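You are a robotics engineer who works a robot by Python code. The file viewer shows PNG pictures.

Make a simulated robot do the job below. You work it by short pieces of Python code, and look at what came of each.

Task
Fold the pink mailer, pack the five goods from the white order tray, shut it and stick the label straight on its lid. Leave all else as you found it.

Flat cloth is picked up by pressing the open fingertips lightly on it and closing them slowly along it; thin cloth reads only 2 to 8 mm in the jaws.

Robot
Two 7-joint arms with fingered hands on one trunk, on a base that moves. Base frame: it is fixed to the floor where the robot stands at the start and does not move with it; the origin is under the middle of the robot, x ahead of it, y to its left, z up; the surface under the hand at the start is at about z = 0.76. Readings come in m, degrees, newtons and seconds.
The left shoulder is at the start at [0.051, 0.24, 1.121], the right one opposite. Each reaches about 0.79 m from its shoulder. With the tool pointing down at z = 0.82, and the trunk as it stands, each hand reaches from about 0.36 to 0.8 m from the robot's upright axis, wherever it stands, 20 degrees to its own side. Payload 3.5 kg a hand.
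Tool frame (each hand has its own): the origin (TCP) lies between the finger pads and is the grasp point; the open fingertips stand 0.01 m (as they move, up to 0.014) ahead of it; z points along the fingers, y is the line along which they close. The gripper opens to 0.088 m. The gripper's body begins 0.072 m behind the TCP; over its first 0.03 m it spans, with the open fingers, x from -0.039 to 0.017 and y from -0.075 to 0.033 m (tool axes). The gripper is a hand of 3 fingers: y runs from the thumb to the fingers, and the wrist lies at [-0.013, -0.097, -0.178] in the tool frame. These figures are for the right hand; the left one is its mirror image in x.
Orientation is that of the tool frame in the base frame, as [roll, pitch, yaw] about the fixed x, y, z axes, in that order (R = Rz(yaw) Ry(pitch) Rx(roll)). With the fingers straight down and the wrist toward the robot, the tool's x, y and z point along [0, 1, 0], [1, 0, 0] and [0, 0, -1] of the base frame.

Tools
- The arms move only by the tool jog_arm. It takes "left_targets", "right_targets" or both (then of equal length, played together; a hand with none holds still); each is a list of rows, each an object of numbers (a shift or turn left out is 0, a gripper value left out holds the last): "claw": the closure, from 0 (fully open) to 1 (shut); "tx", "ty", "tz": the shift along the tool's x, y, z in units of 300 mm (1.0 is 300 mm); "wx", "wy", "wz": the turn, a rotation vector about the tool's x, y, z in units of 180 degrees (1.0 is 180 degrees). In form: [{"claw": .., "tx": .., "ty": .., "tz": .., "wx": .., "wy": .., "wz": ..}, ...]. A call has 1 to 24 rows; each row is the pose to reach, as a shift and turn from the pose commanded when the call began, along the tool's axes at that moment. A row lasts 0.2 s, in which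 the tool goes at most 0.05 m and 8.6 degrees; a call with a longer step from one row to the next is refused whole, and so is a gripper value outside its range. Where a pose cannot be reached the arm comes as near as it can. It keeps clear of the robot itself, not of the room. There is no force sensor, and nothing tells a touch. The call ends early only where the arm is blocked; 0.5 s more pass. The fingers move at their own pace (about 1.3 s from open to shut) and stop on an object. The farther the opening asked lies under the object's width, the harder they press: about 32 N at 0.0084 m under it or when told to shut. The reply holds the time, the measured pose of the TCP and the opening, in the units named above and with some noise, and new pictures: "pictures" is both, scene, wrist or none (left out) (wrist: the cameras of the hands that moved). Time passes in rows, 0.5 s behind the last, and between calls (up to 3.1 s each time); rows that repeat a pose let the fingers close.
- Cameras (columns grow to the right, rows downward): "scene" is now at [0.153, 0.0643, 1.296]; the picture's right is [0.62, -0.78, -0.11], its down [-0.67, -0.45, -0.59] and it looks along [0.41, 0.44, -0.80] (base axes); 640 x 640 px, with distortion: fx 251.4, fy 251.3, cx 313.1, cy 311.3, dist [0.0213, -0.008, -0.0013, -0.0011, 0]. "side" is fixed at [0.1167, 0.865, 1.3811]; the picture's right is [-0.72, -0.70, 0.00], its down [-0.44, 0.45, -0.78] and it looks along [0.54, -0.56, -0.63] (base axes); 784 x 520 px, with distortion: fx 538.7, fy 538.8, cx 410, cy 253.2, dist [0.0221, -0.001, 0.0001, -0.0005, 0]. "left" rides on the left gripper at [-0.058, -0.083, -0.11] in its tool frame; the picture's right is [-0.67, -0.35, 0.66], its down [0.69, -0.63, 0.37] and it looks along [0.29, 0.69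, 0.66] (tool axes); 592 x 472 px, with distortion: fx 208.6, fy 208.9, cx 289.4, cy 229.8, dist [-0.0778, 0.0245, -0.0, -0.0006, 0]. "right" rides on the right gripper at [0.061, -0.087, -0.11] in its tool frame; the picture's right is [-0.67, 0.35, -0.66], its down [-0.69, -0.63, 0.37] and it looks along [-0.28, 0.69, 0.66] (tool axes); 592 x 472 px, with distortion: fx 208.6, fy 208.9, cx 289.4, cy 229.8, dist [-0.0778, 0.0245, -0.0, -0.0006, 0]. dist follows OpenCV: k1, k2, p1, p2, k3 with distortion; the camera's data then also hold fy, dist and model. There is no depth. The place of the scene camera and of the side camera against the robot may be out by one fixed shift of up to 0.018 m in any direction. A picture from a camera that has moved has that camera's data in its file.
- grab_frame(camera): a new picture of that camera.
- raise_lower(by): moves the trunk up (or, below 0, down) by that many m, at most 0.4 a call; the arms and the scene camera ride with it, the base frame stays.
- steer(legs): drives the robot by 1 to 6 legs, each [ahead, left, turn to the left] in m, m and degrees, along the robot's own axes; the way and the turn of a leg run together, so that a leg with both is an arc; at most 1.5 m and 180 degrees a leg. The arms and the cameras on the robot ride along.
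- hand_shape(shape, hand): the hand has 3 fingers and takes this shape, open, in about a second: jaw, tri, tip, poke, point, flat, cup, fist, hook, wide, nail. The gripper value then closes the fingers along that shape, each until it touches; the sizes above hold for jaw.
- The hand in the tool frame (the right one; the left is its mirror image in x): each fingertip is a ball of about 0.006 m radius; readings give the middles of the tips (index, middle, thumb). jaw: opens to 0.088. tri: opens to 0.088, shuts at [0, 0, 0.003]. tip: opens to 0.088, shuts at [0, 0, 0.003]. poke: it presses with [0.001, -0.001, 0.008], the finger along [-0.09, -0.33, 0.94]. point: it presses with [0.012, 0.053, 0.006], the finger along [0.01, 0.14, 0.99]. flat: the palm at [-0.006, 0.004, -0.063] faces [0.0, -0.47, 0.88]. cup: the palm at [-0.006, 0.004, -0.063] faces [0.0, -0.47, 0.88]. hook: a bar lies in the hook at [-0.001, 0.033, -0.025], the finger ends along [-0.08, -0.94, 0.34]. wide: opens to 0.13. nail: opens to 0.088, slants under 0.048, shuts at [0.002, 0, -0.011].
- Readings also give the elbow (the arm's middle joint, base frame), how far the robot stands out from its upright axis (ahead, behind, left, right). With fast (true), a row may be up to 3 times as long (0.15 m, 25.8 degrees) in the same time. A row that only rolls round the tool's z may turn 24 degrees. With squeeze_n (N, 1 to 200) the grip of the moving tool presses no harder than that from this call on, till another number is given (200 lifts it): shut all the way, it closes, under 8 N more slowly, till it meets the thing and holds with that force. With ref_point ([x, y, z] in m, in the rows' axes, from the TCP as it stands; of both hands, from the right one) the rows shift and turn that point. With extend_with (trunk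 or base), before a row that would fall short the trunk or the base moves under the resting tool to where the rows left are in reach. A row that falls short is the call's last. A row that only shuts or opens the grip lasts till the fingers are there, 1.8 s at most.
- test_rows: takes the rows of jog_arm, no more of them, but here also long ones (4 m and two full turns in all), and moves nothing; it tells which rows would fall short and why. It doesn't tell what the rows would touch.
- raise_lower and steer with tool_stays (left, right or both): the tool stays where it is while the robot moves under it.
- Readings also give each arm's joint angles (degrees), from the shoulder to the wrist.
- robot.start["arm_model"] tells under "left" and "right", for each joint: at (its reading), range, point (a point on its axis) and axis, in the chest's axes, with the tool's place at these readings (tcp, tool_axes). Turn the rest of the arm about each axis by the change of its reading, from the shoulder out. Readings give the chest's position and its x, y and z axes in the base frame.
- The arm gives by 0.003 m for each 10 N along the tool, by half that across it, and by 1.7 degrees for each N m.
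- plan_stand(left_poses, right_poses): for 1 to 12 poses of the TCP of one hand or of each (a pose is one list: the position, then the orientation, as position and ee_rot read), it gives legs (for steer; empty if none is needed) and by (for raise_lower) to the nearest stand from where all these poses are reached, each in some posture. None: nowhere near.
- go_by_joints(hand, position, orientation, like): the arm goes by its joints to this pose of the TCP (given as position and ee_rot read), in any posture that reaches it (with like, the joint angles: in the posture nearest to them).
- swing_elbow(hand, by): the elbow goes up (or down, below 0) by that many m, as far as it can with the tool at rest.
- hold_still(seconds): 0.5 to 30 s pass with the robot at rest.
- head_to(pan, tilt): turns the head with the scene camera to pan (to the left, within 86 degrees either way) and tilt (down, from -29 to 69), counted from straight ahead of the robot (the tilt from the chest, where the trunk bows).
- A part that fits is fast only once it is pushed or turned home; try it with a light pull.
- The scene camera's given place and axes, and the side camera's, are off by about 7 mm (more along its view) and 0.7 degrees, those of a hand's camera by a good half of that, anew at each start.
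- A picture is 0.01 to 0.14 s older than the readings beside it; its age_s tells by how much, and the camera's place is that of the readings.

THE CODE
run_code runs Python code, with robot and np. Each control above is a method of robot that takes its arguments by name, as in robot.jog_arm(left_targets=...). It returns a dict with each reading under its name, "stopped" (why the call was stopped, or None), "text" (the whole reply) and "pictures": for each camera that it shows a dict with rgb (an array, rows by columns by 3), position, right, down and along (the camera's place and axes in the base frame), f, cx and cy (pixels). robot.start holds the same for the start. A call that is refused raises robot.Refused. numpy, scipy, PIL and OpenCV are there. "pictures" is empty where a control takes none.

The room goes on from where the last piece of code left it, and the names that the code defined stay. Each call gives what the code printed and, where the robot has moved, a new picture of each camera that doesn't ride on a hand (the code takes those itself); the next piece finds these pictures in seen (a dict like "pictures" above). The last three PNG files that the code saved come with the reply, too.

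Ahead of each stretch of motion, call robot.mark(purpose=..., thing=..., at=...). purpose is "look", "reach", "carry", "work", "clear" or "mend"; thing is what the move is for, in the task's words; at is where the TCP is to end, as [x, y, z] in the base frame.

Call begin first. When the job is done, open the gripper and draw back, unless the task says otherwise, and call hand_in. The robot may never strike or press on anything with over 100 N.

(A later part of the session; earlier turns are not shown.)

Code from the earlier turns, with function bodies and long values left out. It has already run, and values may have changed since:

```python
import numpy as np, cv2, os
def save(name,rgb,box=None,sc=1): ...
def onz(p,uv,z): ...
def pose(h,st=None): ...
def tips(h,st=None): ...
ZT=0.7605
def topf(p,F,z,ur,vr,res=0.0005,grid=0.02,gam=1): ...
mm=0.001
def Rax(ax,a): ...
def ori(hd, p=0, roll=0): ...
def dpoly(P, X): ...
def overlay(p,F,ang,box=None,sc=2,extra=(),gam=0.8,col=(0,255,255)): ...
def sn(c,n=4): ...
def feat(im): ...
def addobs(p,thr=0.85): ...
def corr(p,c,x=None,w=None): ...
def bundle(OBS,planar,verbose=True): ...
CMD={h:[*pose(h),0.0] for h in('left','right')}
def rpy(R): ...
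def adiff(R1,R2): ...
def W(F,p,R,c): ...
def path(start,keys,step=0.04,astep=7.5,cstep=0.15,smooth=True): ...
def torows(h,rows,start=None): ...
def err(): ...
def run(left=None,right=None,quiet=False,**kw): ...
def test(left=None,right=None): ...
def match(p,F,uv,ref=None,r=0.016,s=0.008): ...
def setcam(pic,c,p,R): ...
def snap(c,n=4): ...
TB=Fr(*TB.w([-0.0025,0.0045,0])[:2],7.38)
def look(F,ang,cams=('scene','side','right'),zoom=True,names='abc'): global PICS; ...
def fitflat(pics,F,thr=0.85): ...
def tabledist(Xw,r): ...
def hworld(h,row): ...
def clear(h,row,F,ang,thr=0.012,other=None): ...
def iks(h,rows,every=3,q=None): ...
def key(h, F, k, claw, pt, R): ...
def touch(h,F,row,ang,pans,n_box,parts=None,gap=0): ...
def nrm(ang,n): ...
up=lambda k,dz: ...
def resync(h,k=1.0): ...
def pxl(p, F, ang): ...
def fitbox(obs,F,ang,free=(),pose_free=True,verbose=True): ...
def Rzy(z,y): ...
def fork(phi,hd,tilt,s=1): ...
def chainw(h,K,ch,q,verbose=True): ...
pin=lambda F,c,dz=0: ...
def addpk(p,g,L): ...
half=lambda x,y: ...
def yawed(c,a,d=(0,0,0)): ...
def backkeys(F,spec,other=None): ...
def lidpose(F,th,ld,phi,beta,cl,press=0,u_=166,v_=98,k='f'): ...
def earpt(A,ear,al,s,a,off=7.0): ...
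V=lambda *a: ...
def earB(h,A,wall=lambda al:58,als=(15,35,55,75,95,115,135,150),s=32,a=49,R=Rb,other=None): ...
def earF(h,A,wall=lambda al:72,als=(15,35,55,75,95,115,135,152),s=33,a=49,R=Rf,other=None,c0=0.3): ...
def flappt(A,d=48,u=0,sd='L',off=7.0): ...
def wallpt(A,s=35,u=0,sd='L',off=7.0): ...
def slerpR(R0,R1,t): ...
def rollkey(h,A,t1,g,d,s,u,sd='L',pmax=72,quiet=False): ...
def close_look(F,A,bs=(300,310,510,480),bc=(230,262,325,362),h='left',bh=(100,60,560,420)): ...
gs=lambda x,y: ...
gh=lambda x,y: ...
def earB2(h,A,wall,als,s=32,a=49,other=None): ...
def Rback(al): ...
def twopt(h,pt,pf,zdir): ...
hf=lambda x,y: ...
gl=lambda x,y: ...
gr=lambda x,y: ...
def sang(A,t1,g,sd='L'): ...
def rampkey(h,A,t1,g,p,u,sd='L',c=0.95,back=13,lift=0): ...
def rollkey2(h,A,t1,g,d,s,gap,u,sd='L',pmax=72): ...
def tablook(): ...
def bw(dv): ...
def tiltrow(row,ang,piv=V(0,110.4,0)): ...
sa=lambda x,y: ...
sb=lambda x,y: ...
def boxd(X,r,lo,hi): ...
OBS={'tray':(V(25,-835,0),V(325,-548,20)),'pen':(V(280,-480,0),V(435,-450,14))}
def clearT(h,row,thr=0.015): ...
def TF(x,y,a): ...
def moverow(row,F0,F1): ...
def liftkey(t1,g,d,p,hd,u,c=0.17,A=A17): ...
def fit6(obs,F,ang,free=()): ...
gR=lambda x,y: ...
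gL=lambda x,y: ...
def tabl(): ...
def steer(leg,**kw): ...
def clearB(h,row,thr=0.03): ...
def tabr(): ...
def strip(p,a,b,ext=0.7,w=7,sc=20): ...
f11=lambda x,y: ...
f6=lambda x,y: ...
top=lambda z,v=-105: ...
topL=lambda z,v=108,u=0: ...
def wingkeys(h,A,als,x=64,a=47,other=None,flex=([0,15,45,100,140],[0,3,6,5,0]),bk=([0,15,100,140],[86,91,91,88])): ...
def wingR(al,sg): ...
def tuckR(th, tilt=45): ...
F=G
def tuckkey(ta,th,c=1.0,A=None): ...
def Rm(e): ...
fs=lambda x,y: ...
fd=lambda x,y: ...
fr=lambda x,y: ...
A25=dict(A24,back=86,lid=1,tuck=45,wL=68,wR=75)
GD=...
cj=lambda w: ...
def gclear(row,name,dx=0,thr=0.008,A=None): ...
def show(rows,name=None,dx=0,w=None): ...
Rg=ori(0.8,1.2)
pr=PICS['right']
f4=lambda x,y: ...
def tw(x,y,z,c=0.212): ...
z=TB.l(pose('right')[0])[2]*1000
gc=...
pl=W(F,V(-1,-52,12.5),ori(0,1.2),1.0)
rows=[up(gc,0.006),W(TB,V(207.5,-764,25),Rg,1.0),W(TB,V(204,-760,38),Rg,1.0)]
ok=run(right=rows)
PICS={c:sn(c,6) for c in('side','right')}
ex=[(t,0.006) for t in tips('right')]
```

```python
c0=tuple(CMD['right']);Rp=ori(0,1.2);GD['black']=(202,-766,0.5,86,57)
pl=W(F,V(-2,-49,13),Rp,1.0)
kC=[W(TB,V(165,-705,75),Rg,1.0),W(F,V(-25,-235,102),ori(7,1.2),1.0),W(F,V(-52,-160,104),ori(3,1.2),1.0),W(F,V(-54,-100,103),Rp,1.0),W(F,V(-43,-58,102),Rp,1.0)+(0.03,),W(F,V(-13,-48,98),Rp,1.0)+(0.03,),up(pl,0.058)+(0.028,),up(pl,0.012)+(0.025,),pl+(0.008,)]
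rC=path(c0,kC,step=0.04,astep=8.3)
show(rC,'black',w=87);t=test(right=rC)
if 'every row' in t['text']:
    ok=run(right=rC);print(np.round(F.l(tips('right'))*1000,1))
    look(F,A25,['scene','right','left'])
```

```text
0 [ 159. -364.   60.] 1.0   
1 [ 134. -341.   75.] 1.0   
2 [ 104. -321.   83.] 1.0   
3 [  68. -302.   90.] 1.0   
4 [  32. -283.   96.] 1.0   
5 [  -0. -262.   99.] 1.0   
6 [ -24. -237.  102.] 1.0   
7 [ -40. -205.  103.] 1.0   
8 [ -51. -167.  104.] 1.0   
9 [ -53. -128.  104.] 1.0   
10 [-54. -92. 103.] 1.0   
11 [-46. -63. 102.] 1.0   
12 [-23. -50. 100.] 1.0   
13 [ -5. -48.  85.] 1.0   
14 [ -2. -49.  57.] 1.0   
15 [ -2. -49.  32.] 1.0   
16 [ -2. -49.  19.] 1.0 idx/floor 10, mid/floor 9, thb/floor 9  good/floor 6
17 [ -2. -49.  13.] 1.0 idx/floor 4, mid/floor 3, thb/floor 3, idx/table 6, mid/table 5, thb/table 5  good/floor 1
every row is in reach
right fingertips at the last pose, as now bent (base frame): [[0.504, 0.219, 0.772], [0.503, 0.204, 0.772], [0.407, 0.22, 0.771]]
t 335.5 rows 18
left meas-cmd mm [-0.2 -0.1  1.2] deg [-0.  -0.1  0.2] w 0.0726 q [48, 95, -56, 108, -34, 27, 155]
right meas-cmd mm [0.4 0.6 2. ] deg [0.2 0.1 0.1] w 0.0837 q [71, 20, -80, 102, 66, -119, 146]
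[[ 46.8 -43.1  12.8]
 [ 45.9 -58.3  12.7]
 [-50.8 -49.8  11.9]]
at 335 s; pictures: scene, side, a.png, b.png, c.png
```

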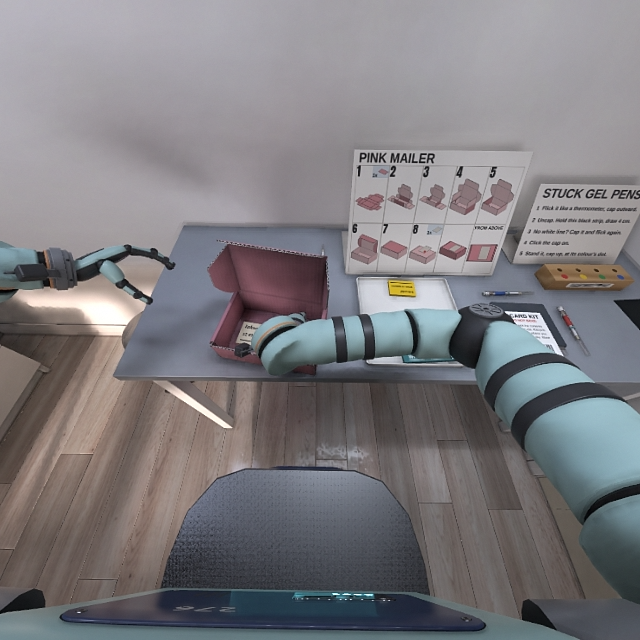

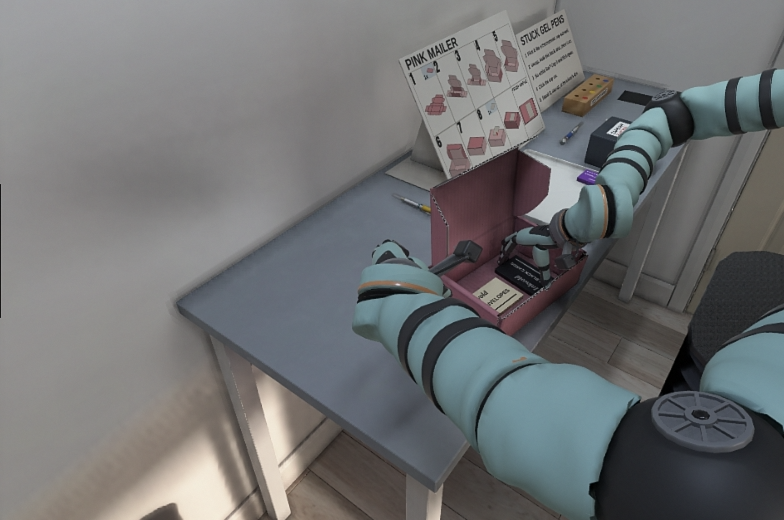

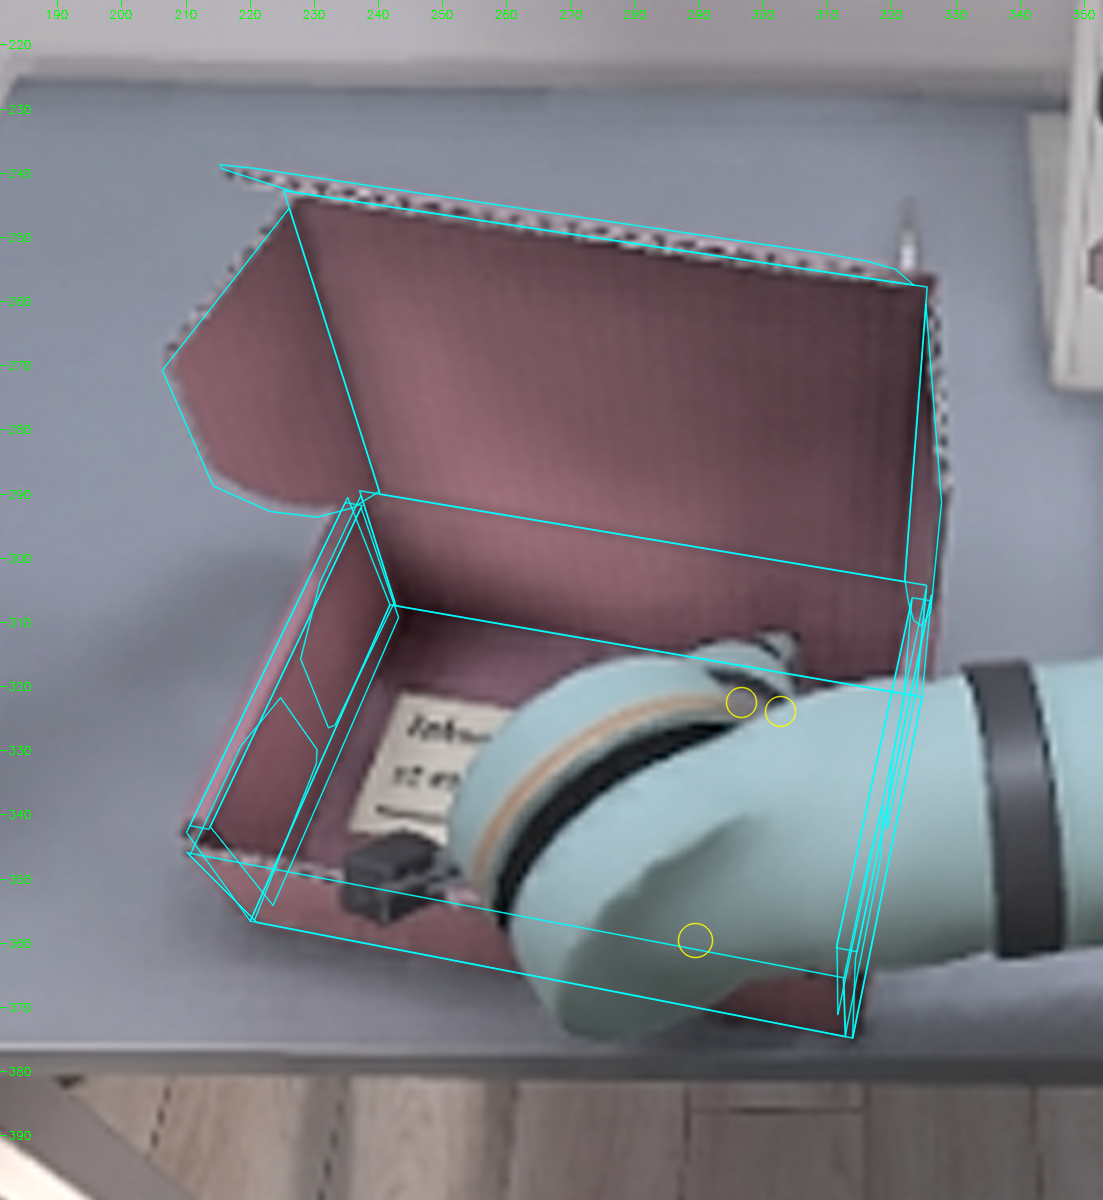

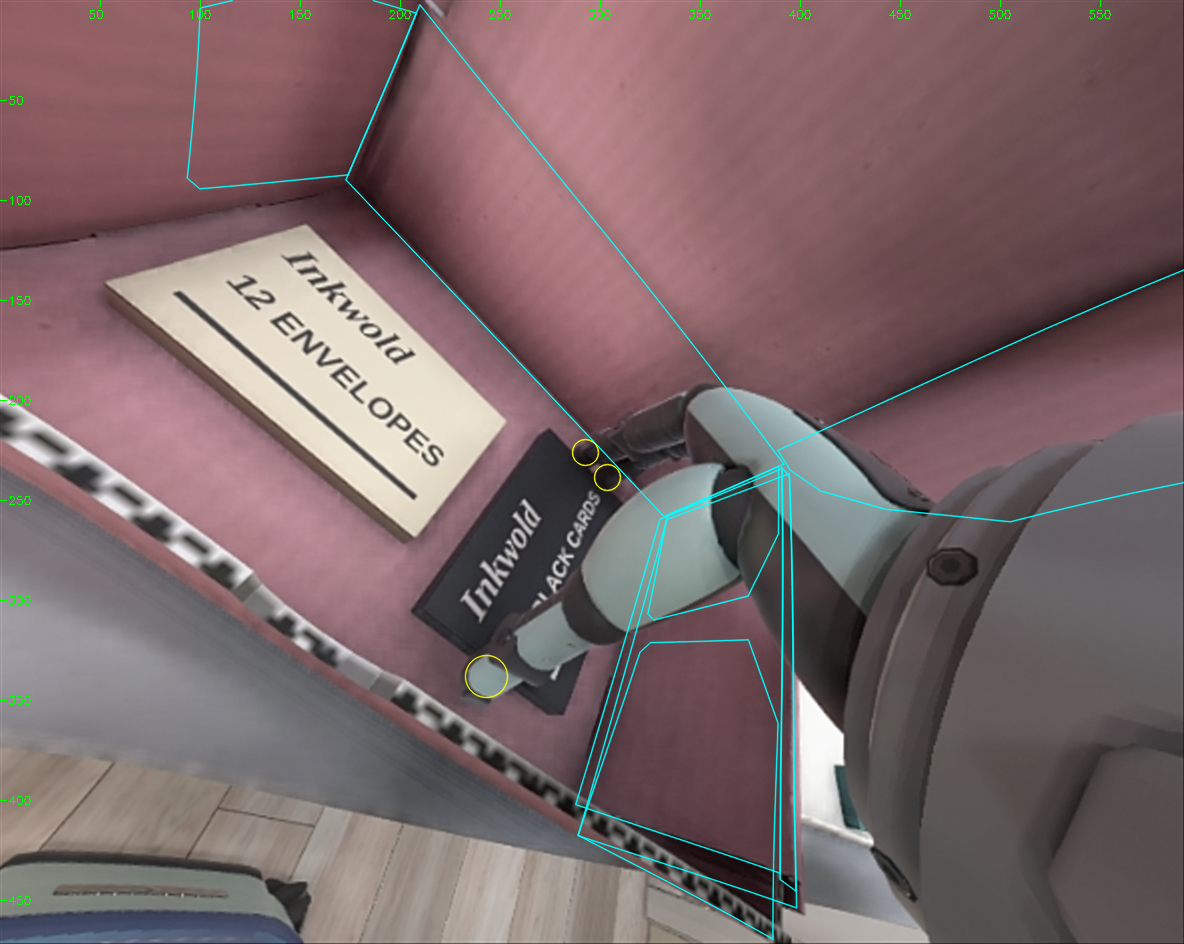

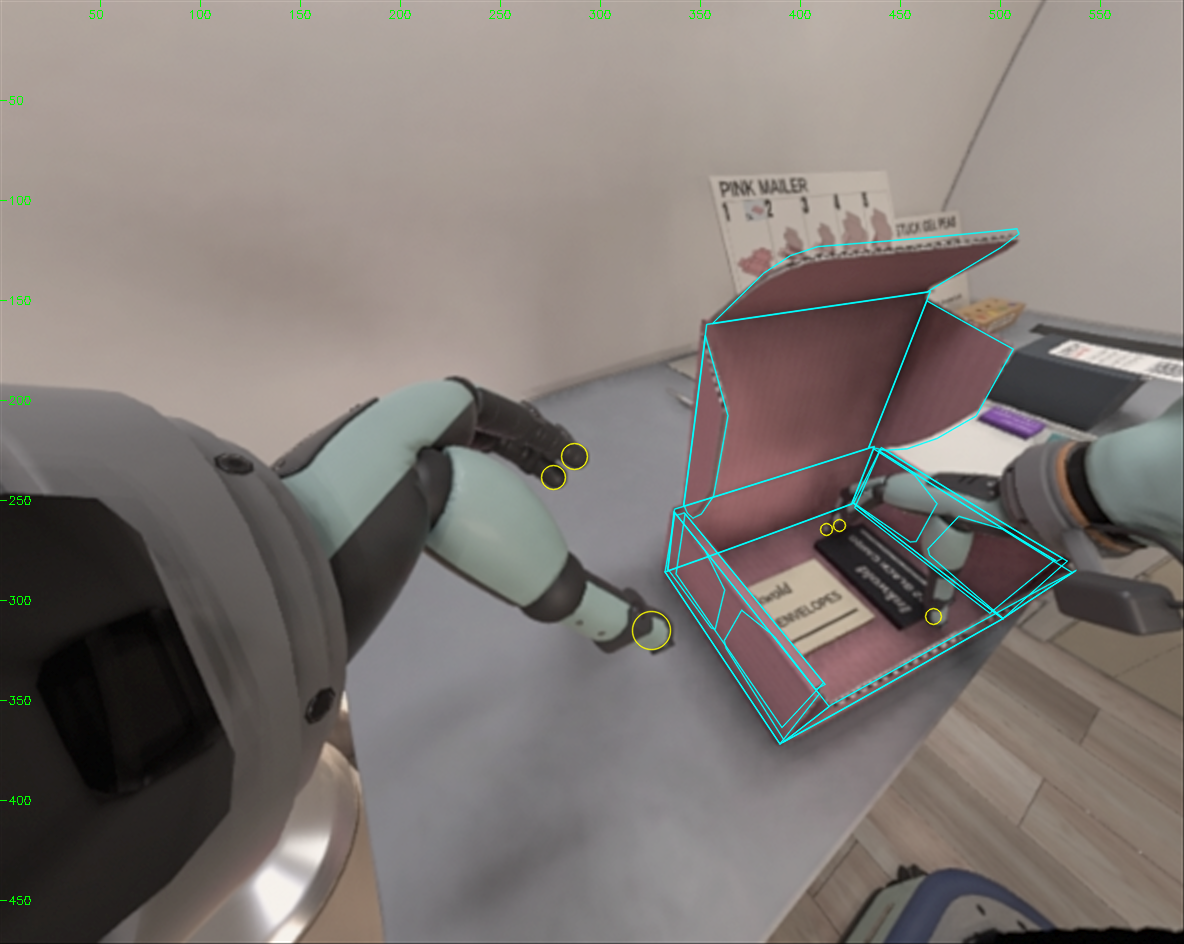

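```python
LBL=np.array([(0.561,-0.241,0.837),(0.570,-0.317,0.836),(0.458,-0.337,0.831),(0.4505,-0.256,0.833)]);print((TB.l(LBL)*1000).round())
OBS['disp']=(np.array([0.045,-0.95,0]),np.array([0.20,-0.832,0.078]));OBS['label']=(np.array([0.01,-0.95,0.065]),np.array([0.14,-0.858,0.08]))
cw=lambda w:float(np.clip(1-w/130,0,1))
def jw(row): return (row[0],row[1],cw(87.5-86.5*row[2]) if row[2]<1 else 1.0)+tuple(row[3:])
def wj(row): return (row[0],row[1],cj(130*(1-row[2])))
def cT(row):
    o=OBS.pop('tray');s=clearT('right',row,0.015);OBS['tray']=o;return s
def show(rows,name=None,dx=0,w=None):
    for i,r_ in enumerate(rows):
        rr=(r_[0],r_[1],cj(w)) if w else wj(r_)
        s=' '.join([clear('right',rr,F,A25,0.008,other=tuple(CMD['left'])),clearB('right',rr,0.012),cT(rr),gclear(r_,name,dx) if name else '']).strip()
        if s: print(i,np.round(F.l(r_[0])*1000),round(r_[2],2),s)
c0=tuple(CMD['right']);lo=up(c0,-0.003);rel=(lo[0],lo[1],cw(94))
Rq=ori(2,15);cq=cj(70)
def th(x,y,z): return jw(key('right',TB,'t',cq,V(x,y,z),Rq))
kO=[up(rel,0.022)+(0.022,),W(F,V(-4,-49,78),Rp,cw(80))+(0.03,),W(F,V(-30,-56,102),Rp,cw(66)),W(F,V(-46,-115,106),ori(3,2),cw(66)),W(F,V(-48,-200,104),ori(7,6),cw(68)),th(45,-720,75),th(55,-784,42),th(56,-790,21)+(0.02,)]
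rO=[lo,rel]+path(rel,kO,step=0.045,astep=8.3)
rP=[th(56,-790,13),th(56,-790,11)]+path(th(56,-790,11),[th(62,-756,11),th(67,-744,11),th(92,-724,11)],step=0.012)
show(rO+rP);t=test(right=rO+rP)
for hd_,ln in[(87.5,0),(78,0),(78,5),(87.5,8)]:
    Ry=Rax([0,1,0],-ln)@ori(hd_,1);print(hd_,ln,end=' ');t=test(right=[W(TB,V(251,-676,12),Ry,cw(85))])
```

```text
[[ 132. -861.   77.]
 [ 131. -938.   76.]
 [  17. -943.   70.]
 [  20. -862.   73.]]
0 [ -2. -49.  10.] 1.0 idx/floor -1, mid/floor -1, thb/floor -1, idx/table 1, mid/table 1, thb/table 1
1 [ -2. -49.  10.] 0.28 idx/floor 1, mid/floor 0, thb/floor -0, idx/table 3, mid/table 2, thb/table 2
17 [  81. -436.   25.] 0.46 thb/table 7
18 [  81. -436.   23.] 0.46 thb/table 5
19 [  81. -425.   23.] 0.46 thb/table 5
20 [  80. -413.   23.] 0.46 thb/table 5
21 [  81. -402.   23.] 0.46 thb/table 5
22 [  83. -391.   23.] 0.46 thb/table 5
23 [  87. -381.   23.] 0.46 thb/table 5
24 [  94. -372.   23.] 0.46 thb/table 5
25 [ 104. -365.   23.] 0.46 thb/table 5
right hand would fall short: row 9, 10, 11, 12, 13, 14 (row 9: joint 4 at its end (1 is at the shoulder); short by 0.025 m and 2.0 degrees; another posture of the arm reaches the last pose; with extend_with the robot looks for a place from which the rows are in reach)
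right fingertips at the last pose, as now bent (base frame): [[0.589, -0.092, 0.793], [0.591, -0.107, 0.793], [0.497, -0.113, 0.768]]
87.5 0 every row is in reach
right fingertips at the last pose, as now bent (base frame): [[0.646, 0.005, 0.77], [0.661, 0.006, 0.77], [0.661, -0.092, 0.769]]
78 0 every row is in reach
right fingertips at the last pose, as now bent (base frame): [[0.654, 0.005, 0.77], [0.669, 0.004, 0.77], [0.652, -0.092, 0.769]]
78 5 every row is in reach
right fingertips at the last pose, as now bent (base frame): [[0.654, 0.005, 0.771], [0.669, 0.004, 0.772], [0.653, -0.092, 0.768]]
87.5 8 every row is in reach
right fingertips at the last pose, as now bent (base frame): [[0.647, 0.005, 0.77], [0.661, 0.006, 0.772], [0.661, -0.091, 0.769]]
at 335 s; pictures: scene, side
```

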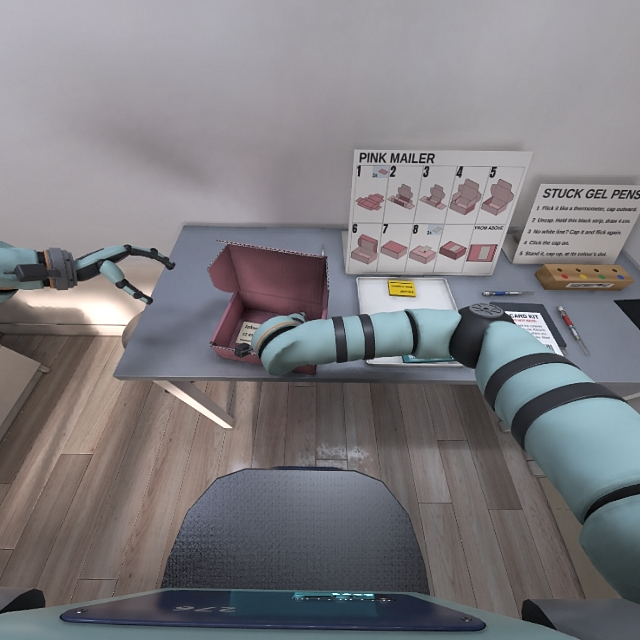

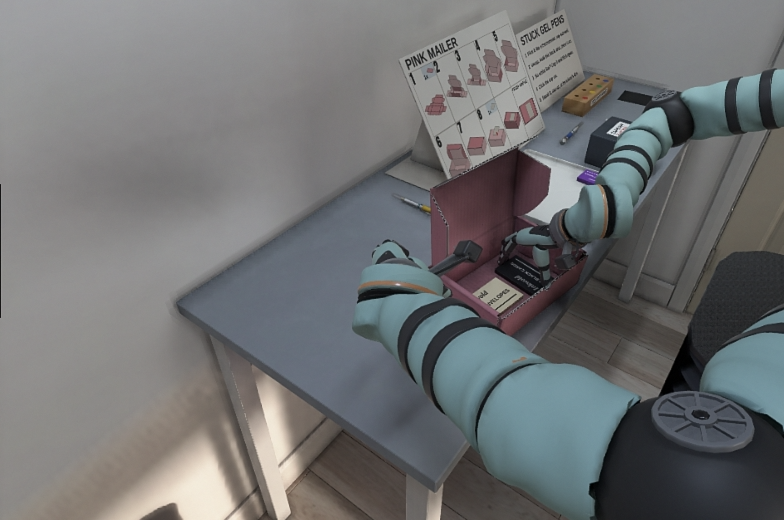

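```python
Rq=ori(2,11)
kO=[up(rel,0.022)+(0.022,),W(F,V(-4,-49,78),Rp,cw(80))+(0.03,),W(F,V(-30,-56,101),Rp,cw(66)),W(F,V(-44,-112,103),ori(4,0),cw(66)),W(F,V(-22,-195,98),ori(10,0),cw(68)),W(TB,V(92,-650,75),ori(2,3),cw(70)),th(56,-765,46),th(56,-789,25)+(0.025,)]
rO=[lo,rel]+path(rel,kO,step=0.045,astep=8.3)
show(rO);t=test(right=rO+[th(56,-790,11),th(92,-724,11)])
if 'every row' in t['text']:
    robot.mark(purpose='reach',thing='teal pack of refills, to nudge it off the tray rim',at=th(56,-790,11)[0].tolist())
    ok=run(right=rO);print(np.round(TB.l(tips('right'))*1000,1))
    PICS={c:sn(c,6) for c in('scene','side','right')}
    ex=[(t,0.006) for t in tips('right')]
    save('a.png',overlay(PICS['right'],F,None,(80,130,400,450),3.5,ex,gam=0.7))
    save('b.png',overlay(PICS['side'],F,None,(560,140,660,230),10,ex))
    save('c.png',topf(PICS['right'],TB,0.012,(0.01,0.17),(-0.83,-0.66),0.00018,0.01,gam=0.7))
```

```text
0 [ -2. -49.  10.] 1.0 idx/floor -1, mid/floor -1, thb/floor -1, idx/table 1, mid/table 1, thb/table 1
1 [ -2. -49.  10.] 0.28 idx/floor 1, mid/floor 0, thb/floor -0, idx/table 3, mid/table 2, thb/table 2
every row is in reach
right fingertips at the last pose, as now bent (base frame): [[0.59, -0.092, 0.787], [0.592, -0.106, 0.786], [0.497, -0.113, 0.769]]
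t 340.1 rows 16
left meas-cmd mm [ 0.3 -1.4  1.3] deg [ 0.3 -0.   0.1] w 0.0726 q [48, 95, -56, 108, -34, 27, 155]
right meas-cmd mm [ 1.1 -1.9 -0.6] deg [0.1 0.  0. ] w 0.0714 q [32, 91, -56, 121, 21, -41, 97]
[[ 130.5 -783.6   34. ]
 [ 136.3 -798.2   38.2]
 [  62.8 -790.6   23.1]]
at 340 s; pictures: scene, side, a.png, b.png, c.png
```

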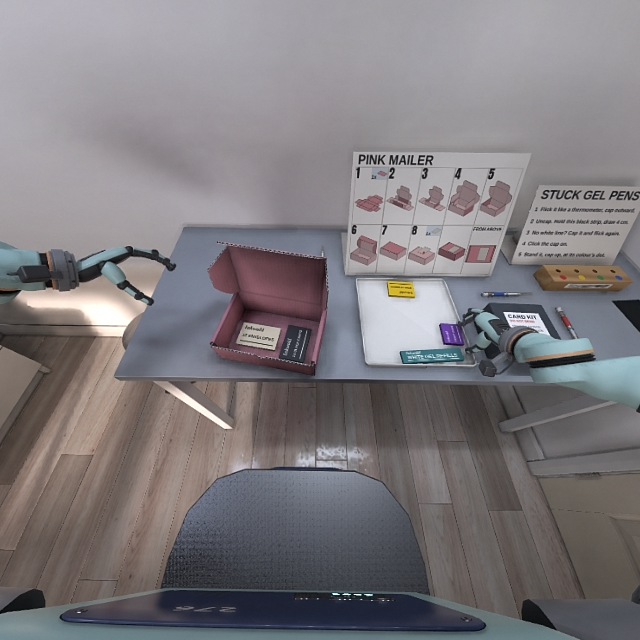

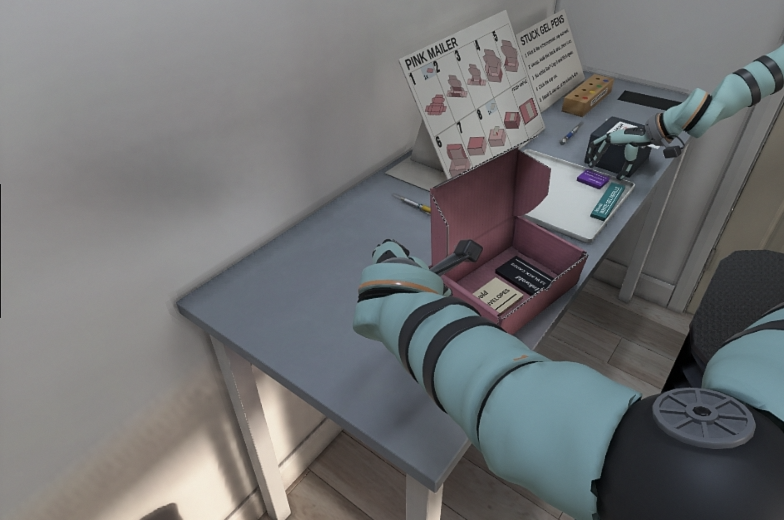

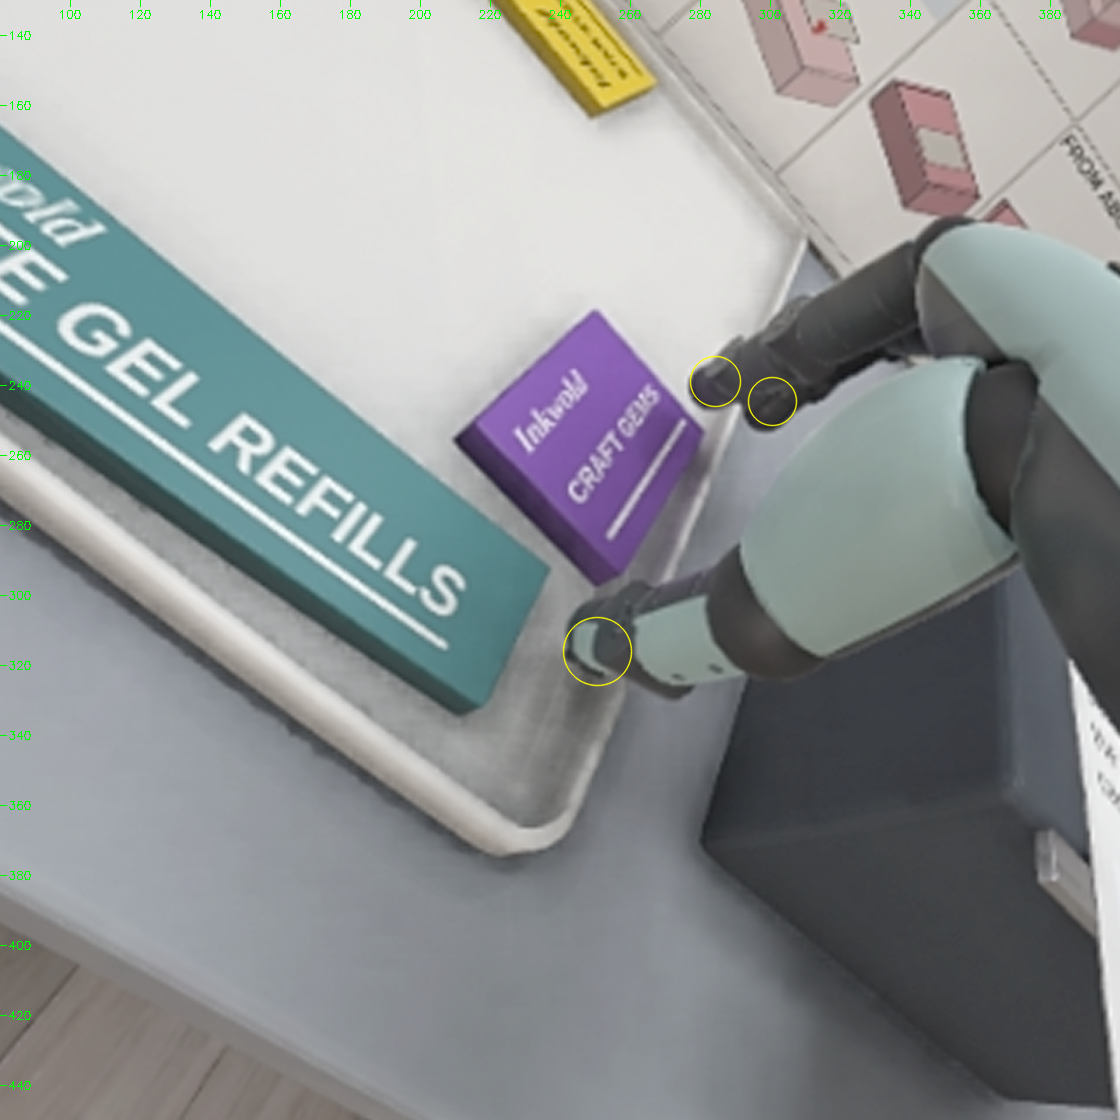

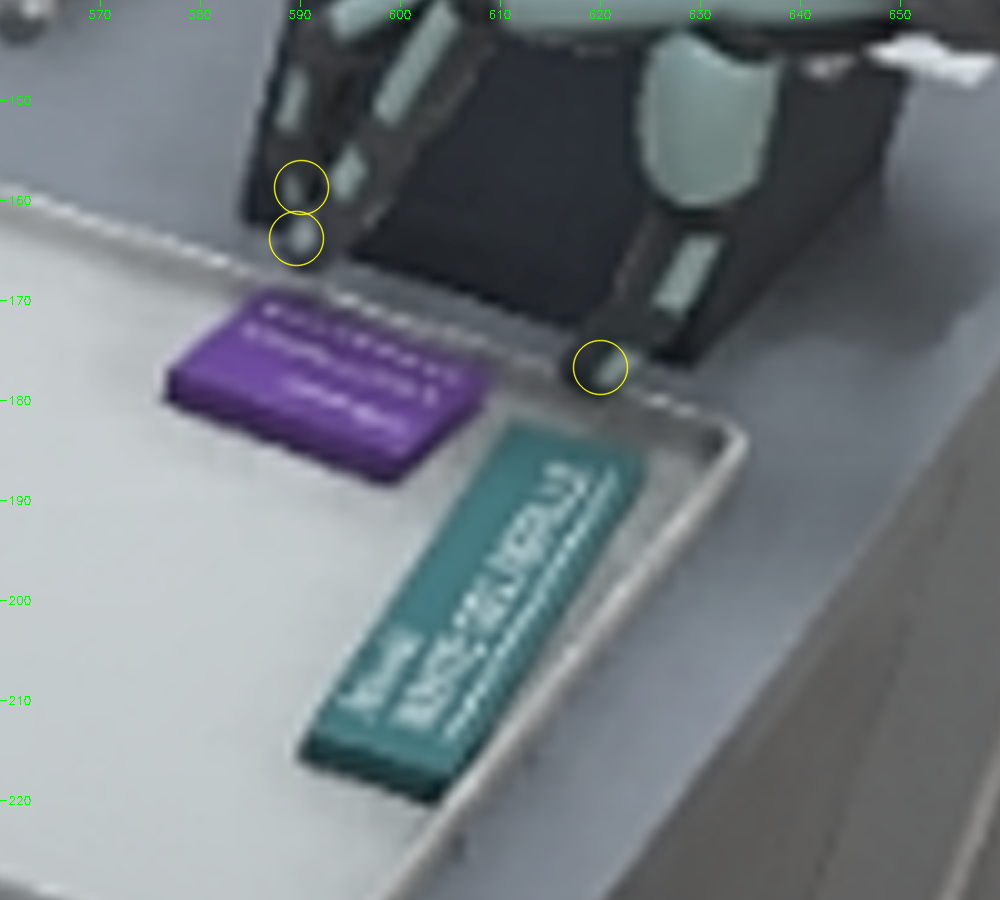

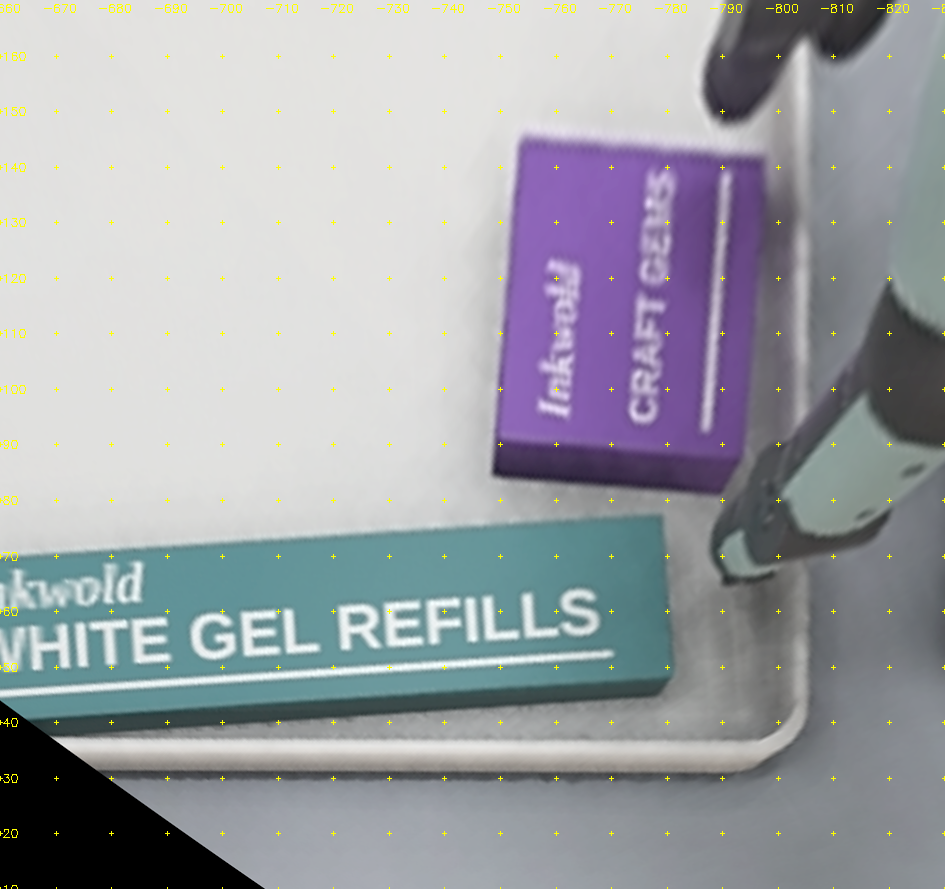

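```python
th2=lambda x,y,z:th(x-6.3,y+1.2,z+1.5)
rP=[th2(60,-790.5,15),th2(59,-790.5,11)]+path(th2(59,-790.5,11),[th2(64,-757,11),th2(69,-744,11),th2(95,-724,11)],step=0.012)
robot.mark(purpose='work',thing='nudge the teal pack off the tray rim',at=rP[-1][0].tolist())
ok=run(right=rP);print(np.round(TB.l(tips('right'))*1000,1))
PICS={c:sn(c,6) for c in('scene','side','right')}
ex=[(t,0.006) for t in tips('right')]
save('a.png',overlay(PICS['right'],F,None,None,2,ex,gam=0.7))
save('b.png',topf(PICS['side'],TB,0.012,(0.0,0.3),(-0.83,-0.53),0.0003,0.02,gam=0.7))
save('c.png',topf(PICS['right'],TB,0.012,(0.0,0.3),(-0.83,-0.53),0.0003,0.02,gam=0.7))
```

```text
t 342.4 rows 9
left meas-cmd mm [ 0.4 -1.2  1.3] deg [ 0.3 -0.   0.1] w 0.0726 q [48, 95, -56, 108, -34, 27, 155]
right meas-cmd mm [-0.4 -1.8 -0.4] deg [-0.   0.1  0. ] w 0.0687 q [40, 77, -59, 119, 28, -55, 95]
[[ 168.9 -716.7   26.1]
 [ 167.8 -732.    26.2]
 [  88.1 -724.3   12.2]]
at 342 s; pictures: scene, side, a.png, b.png, c.png
```

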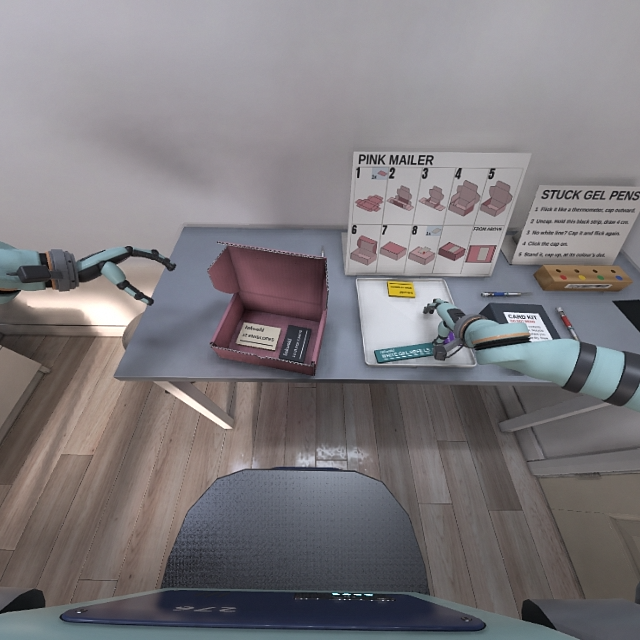

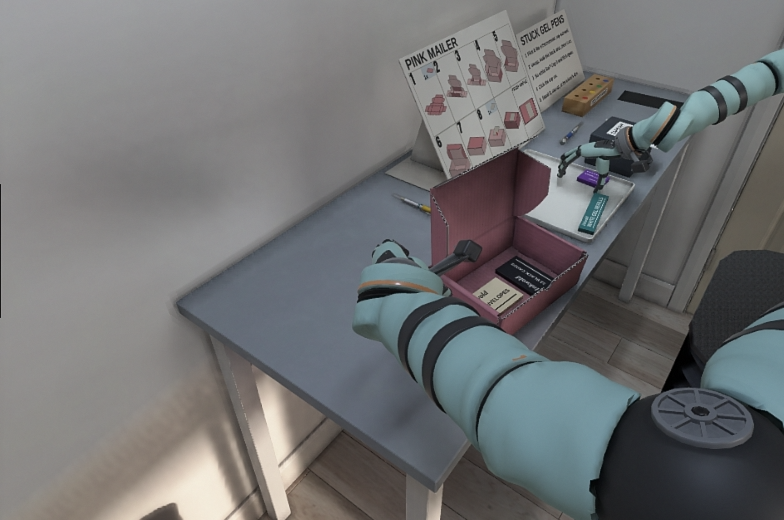

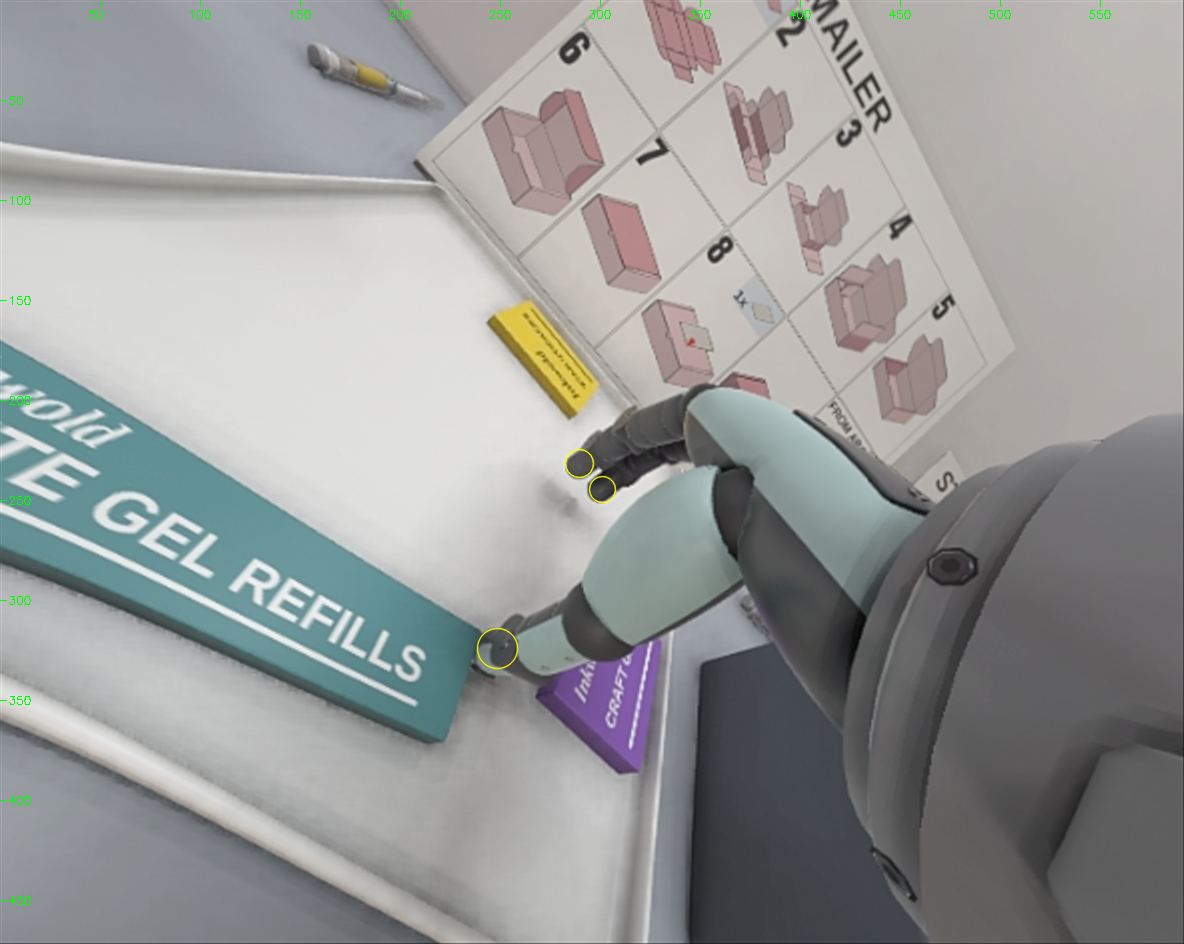

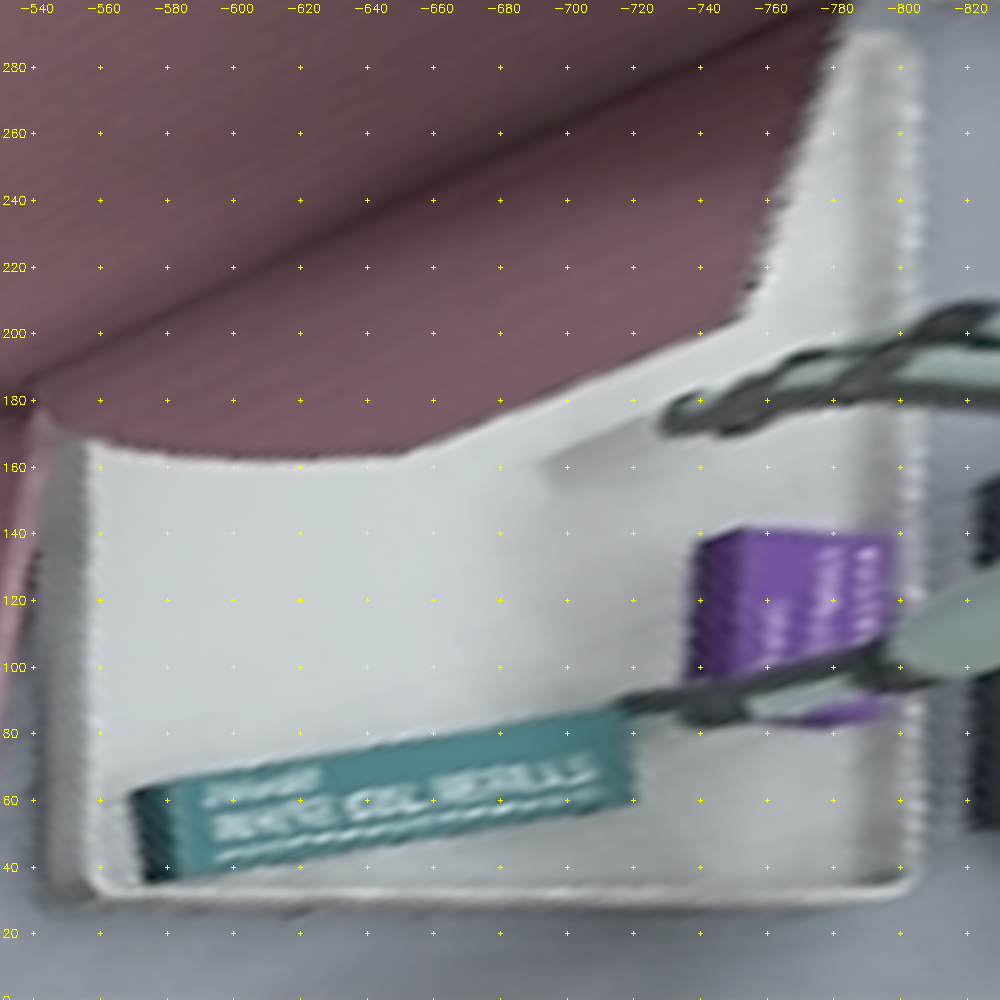

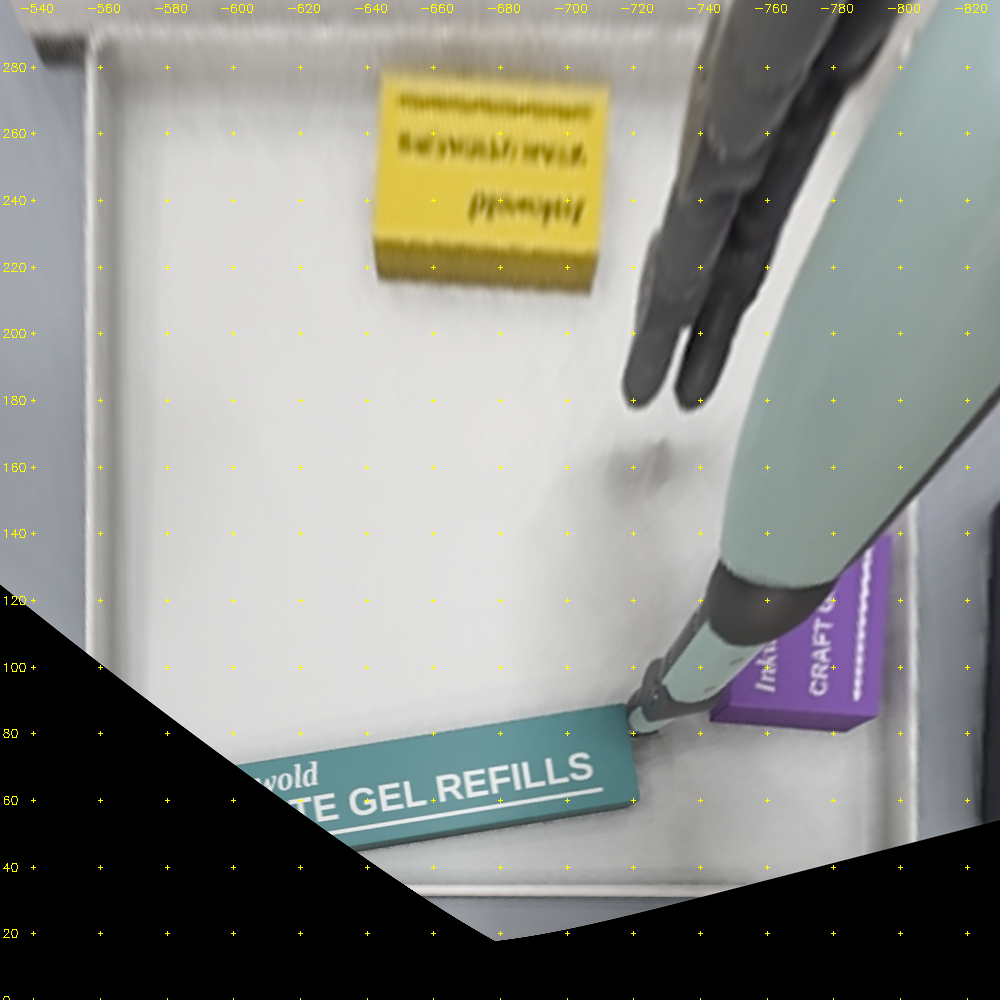

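```python
c0=tuple(CMD['right']);X,Y,hd,a,b=113.5,-772,-5.5,54,45;Rg=ori(hd,0.7)
g=W(TB,V(X,Y,12.2),Rg,cw(73));gc=(g[0],g[1],1.0)
kD=[(c0[0]+TB.R@V(-3,-5,10),c0[1],cw(72))+(0.014,),W(TB,V(X+3,Y+14,30),ori(-2,4),cw(73))+(0.018,),up(g,0.010)+(0.012,),g+(0.006,)]
rD=path(c0,kD);show(rD)
robot.mark(purpose='reach',thing='purple pack of gems in the order tray',at=g[0].tolist())
ok=run(right=rD+[gc,gc],squeeze_n=15);print(np.round(TB.l(tips('right'))*1000,1))
p_=sn('right');save('a.png',overlay(p_,F,None,(150,130,420,400),4,[(t,0.006) for t in tips('right')]))
```

```text
5 [  96. -416.   12.] 0.44 idx/table 5, mid/table 4, thb/table 4
t 344.9 rows 8
left meas-cmd mm [ 0.1 -1.1  1.3] deg [ 0.1 -0.1  0.1] w 0.0726 q [48, 95, -56, 108, -34, 27, 155]
right meas-cmd mm [-1.2 -0.6  2.2] deg [0.1 0.2 0. ] w 0.0527 q [43, 82, -62, 115, 46, -55, 90]
[[ 142.7 -770.6   11.5]
 [ 144.4 -785.5   11.5]
 [  76.4 -768.8   11.1]]
at 345 s; pictures: scene, side, a.png
```

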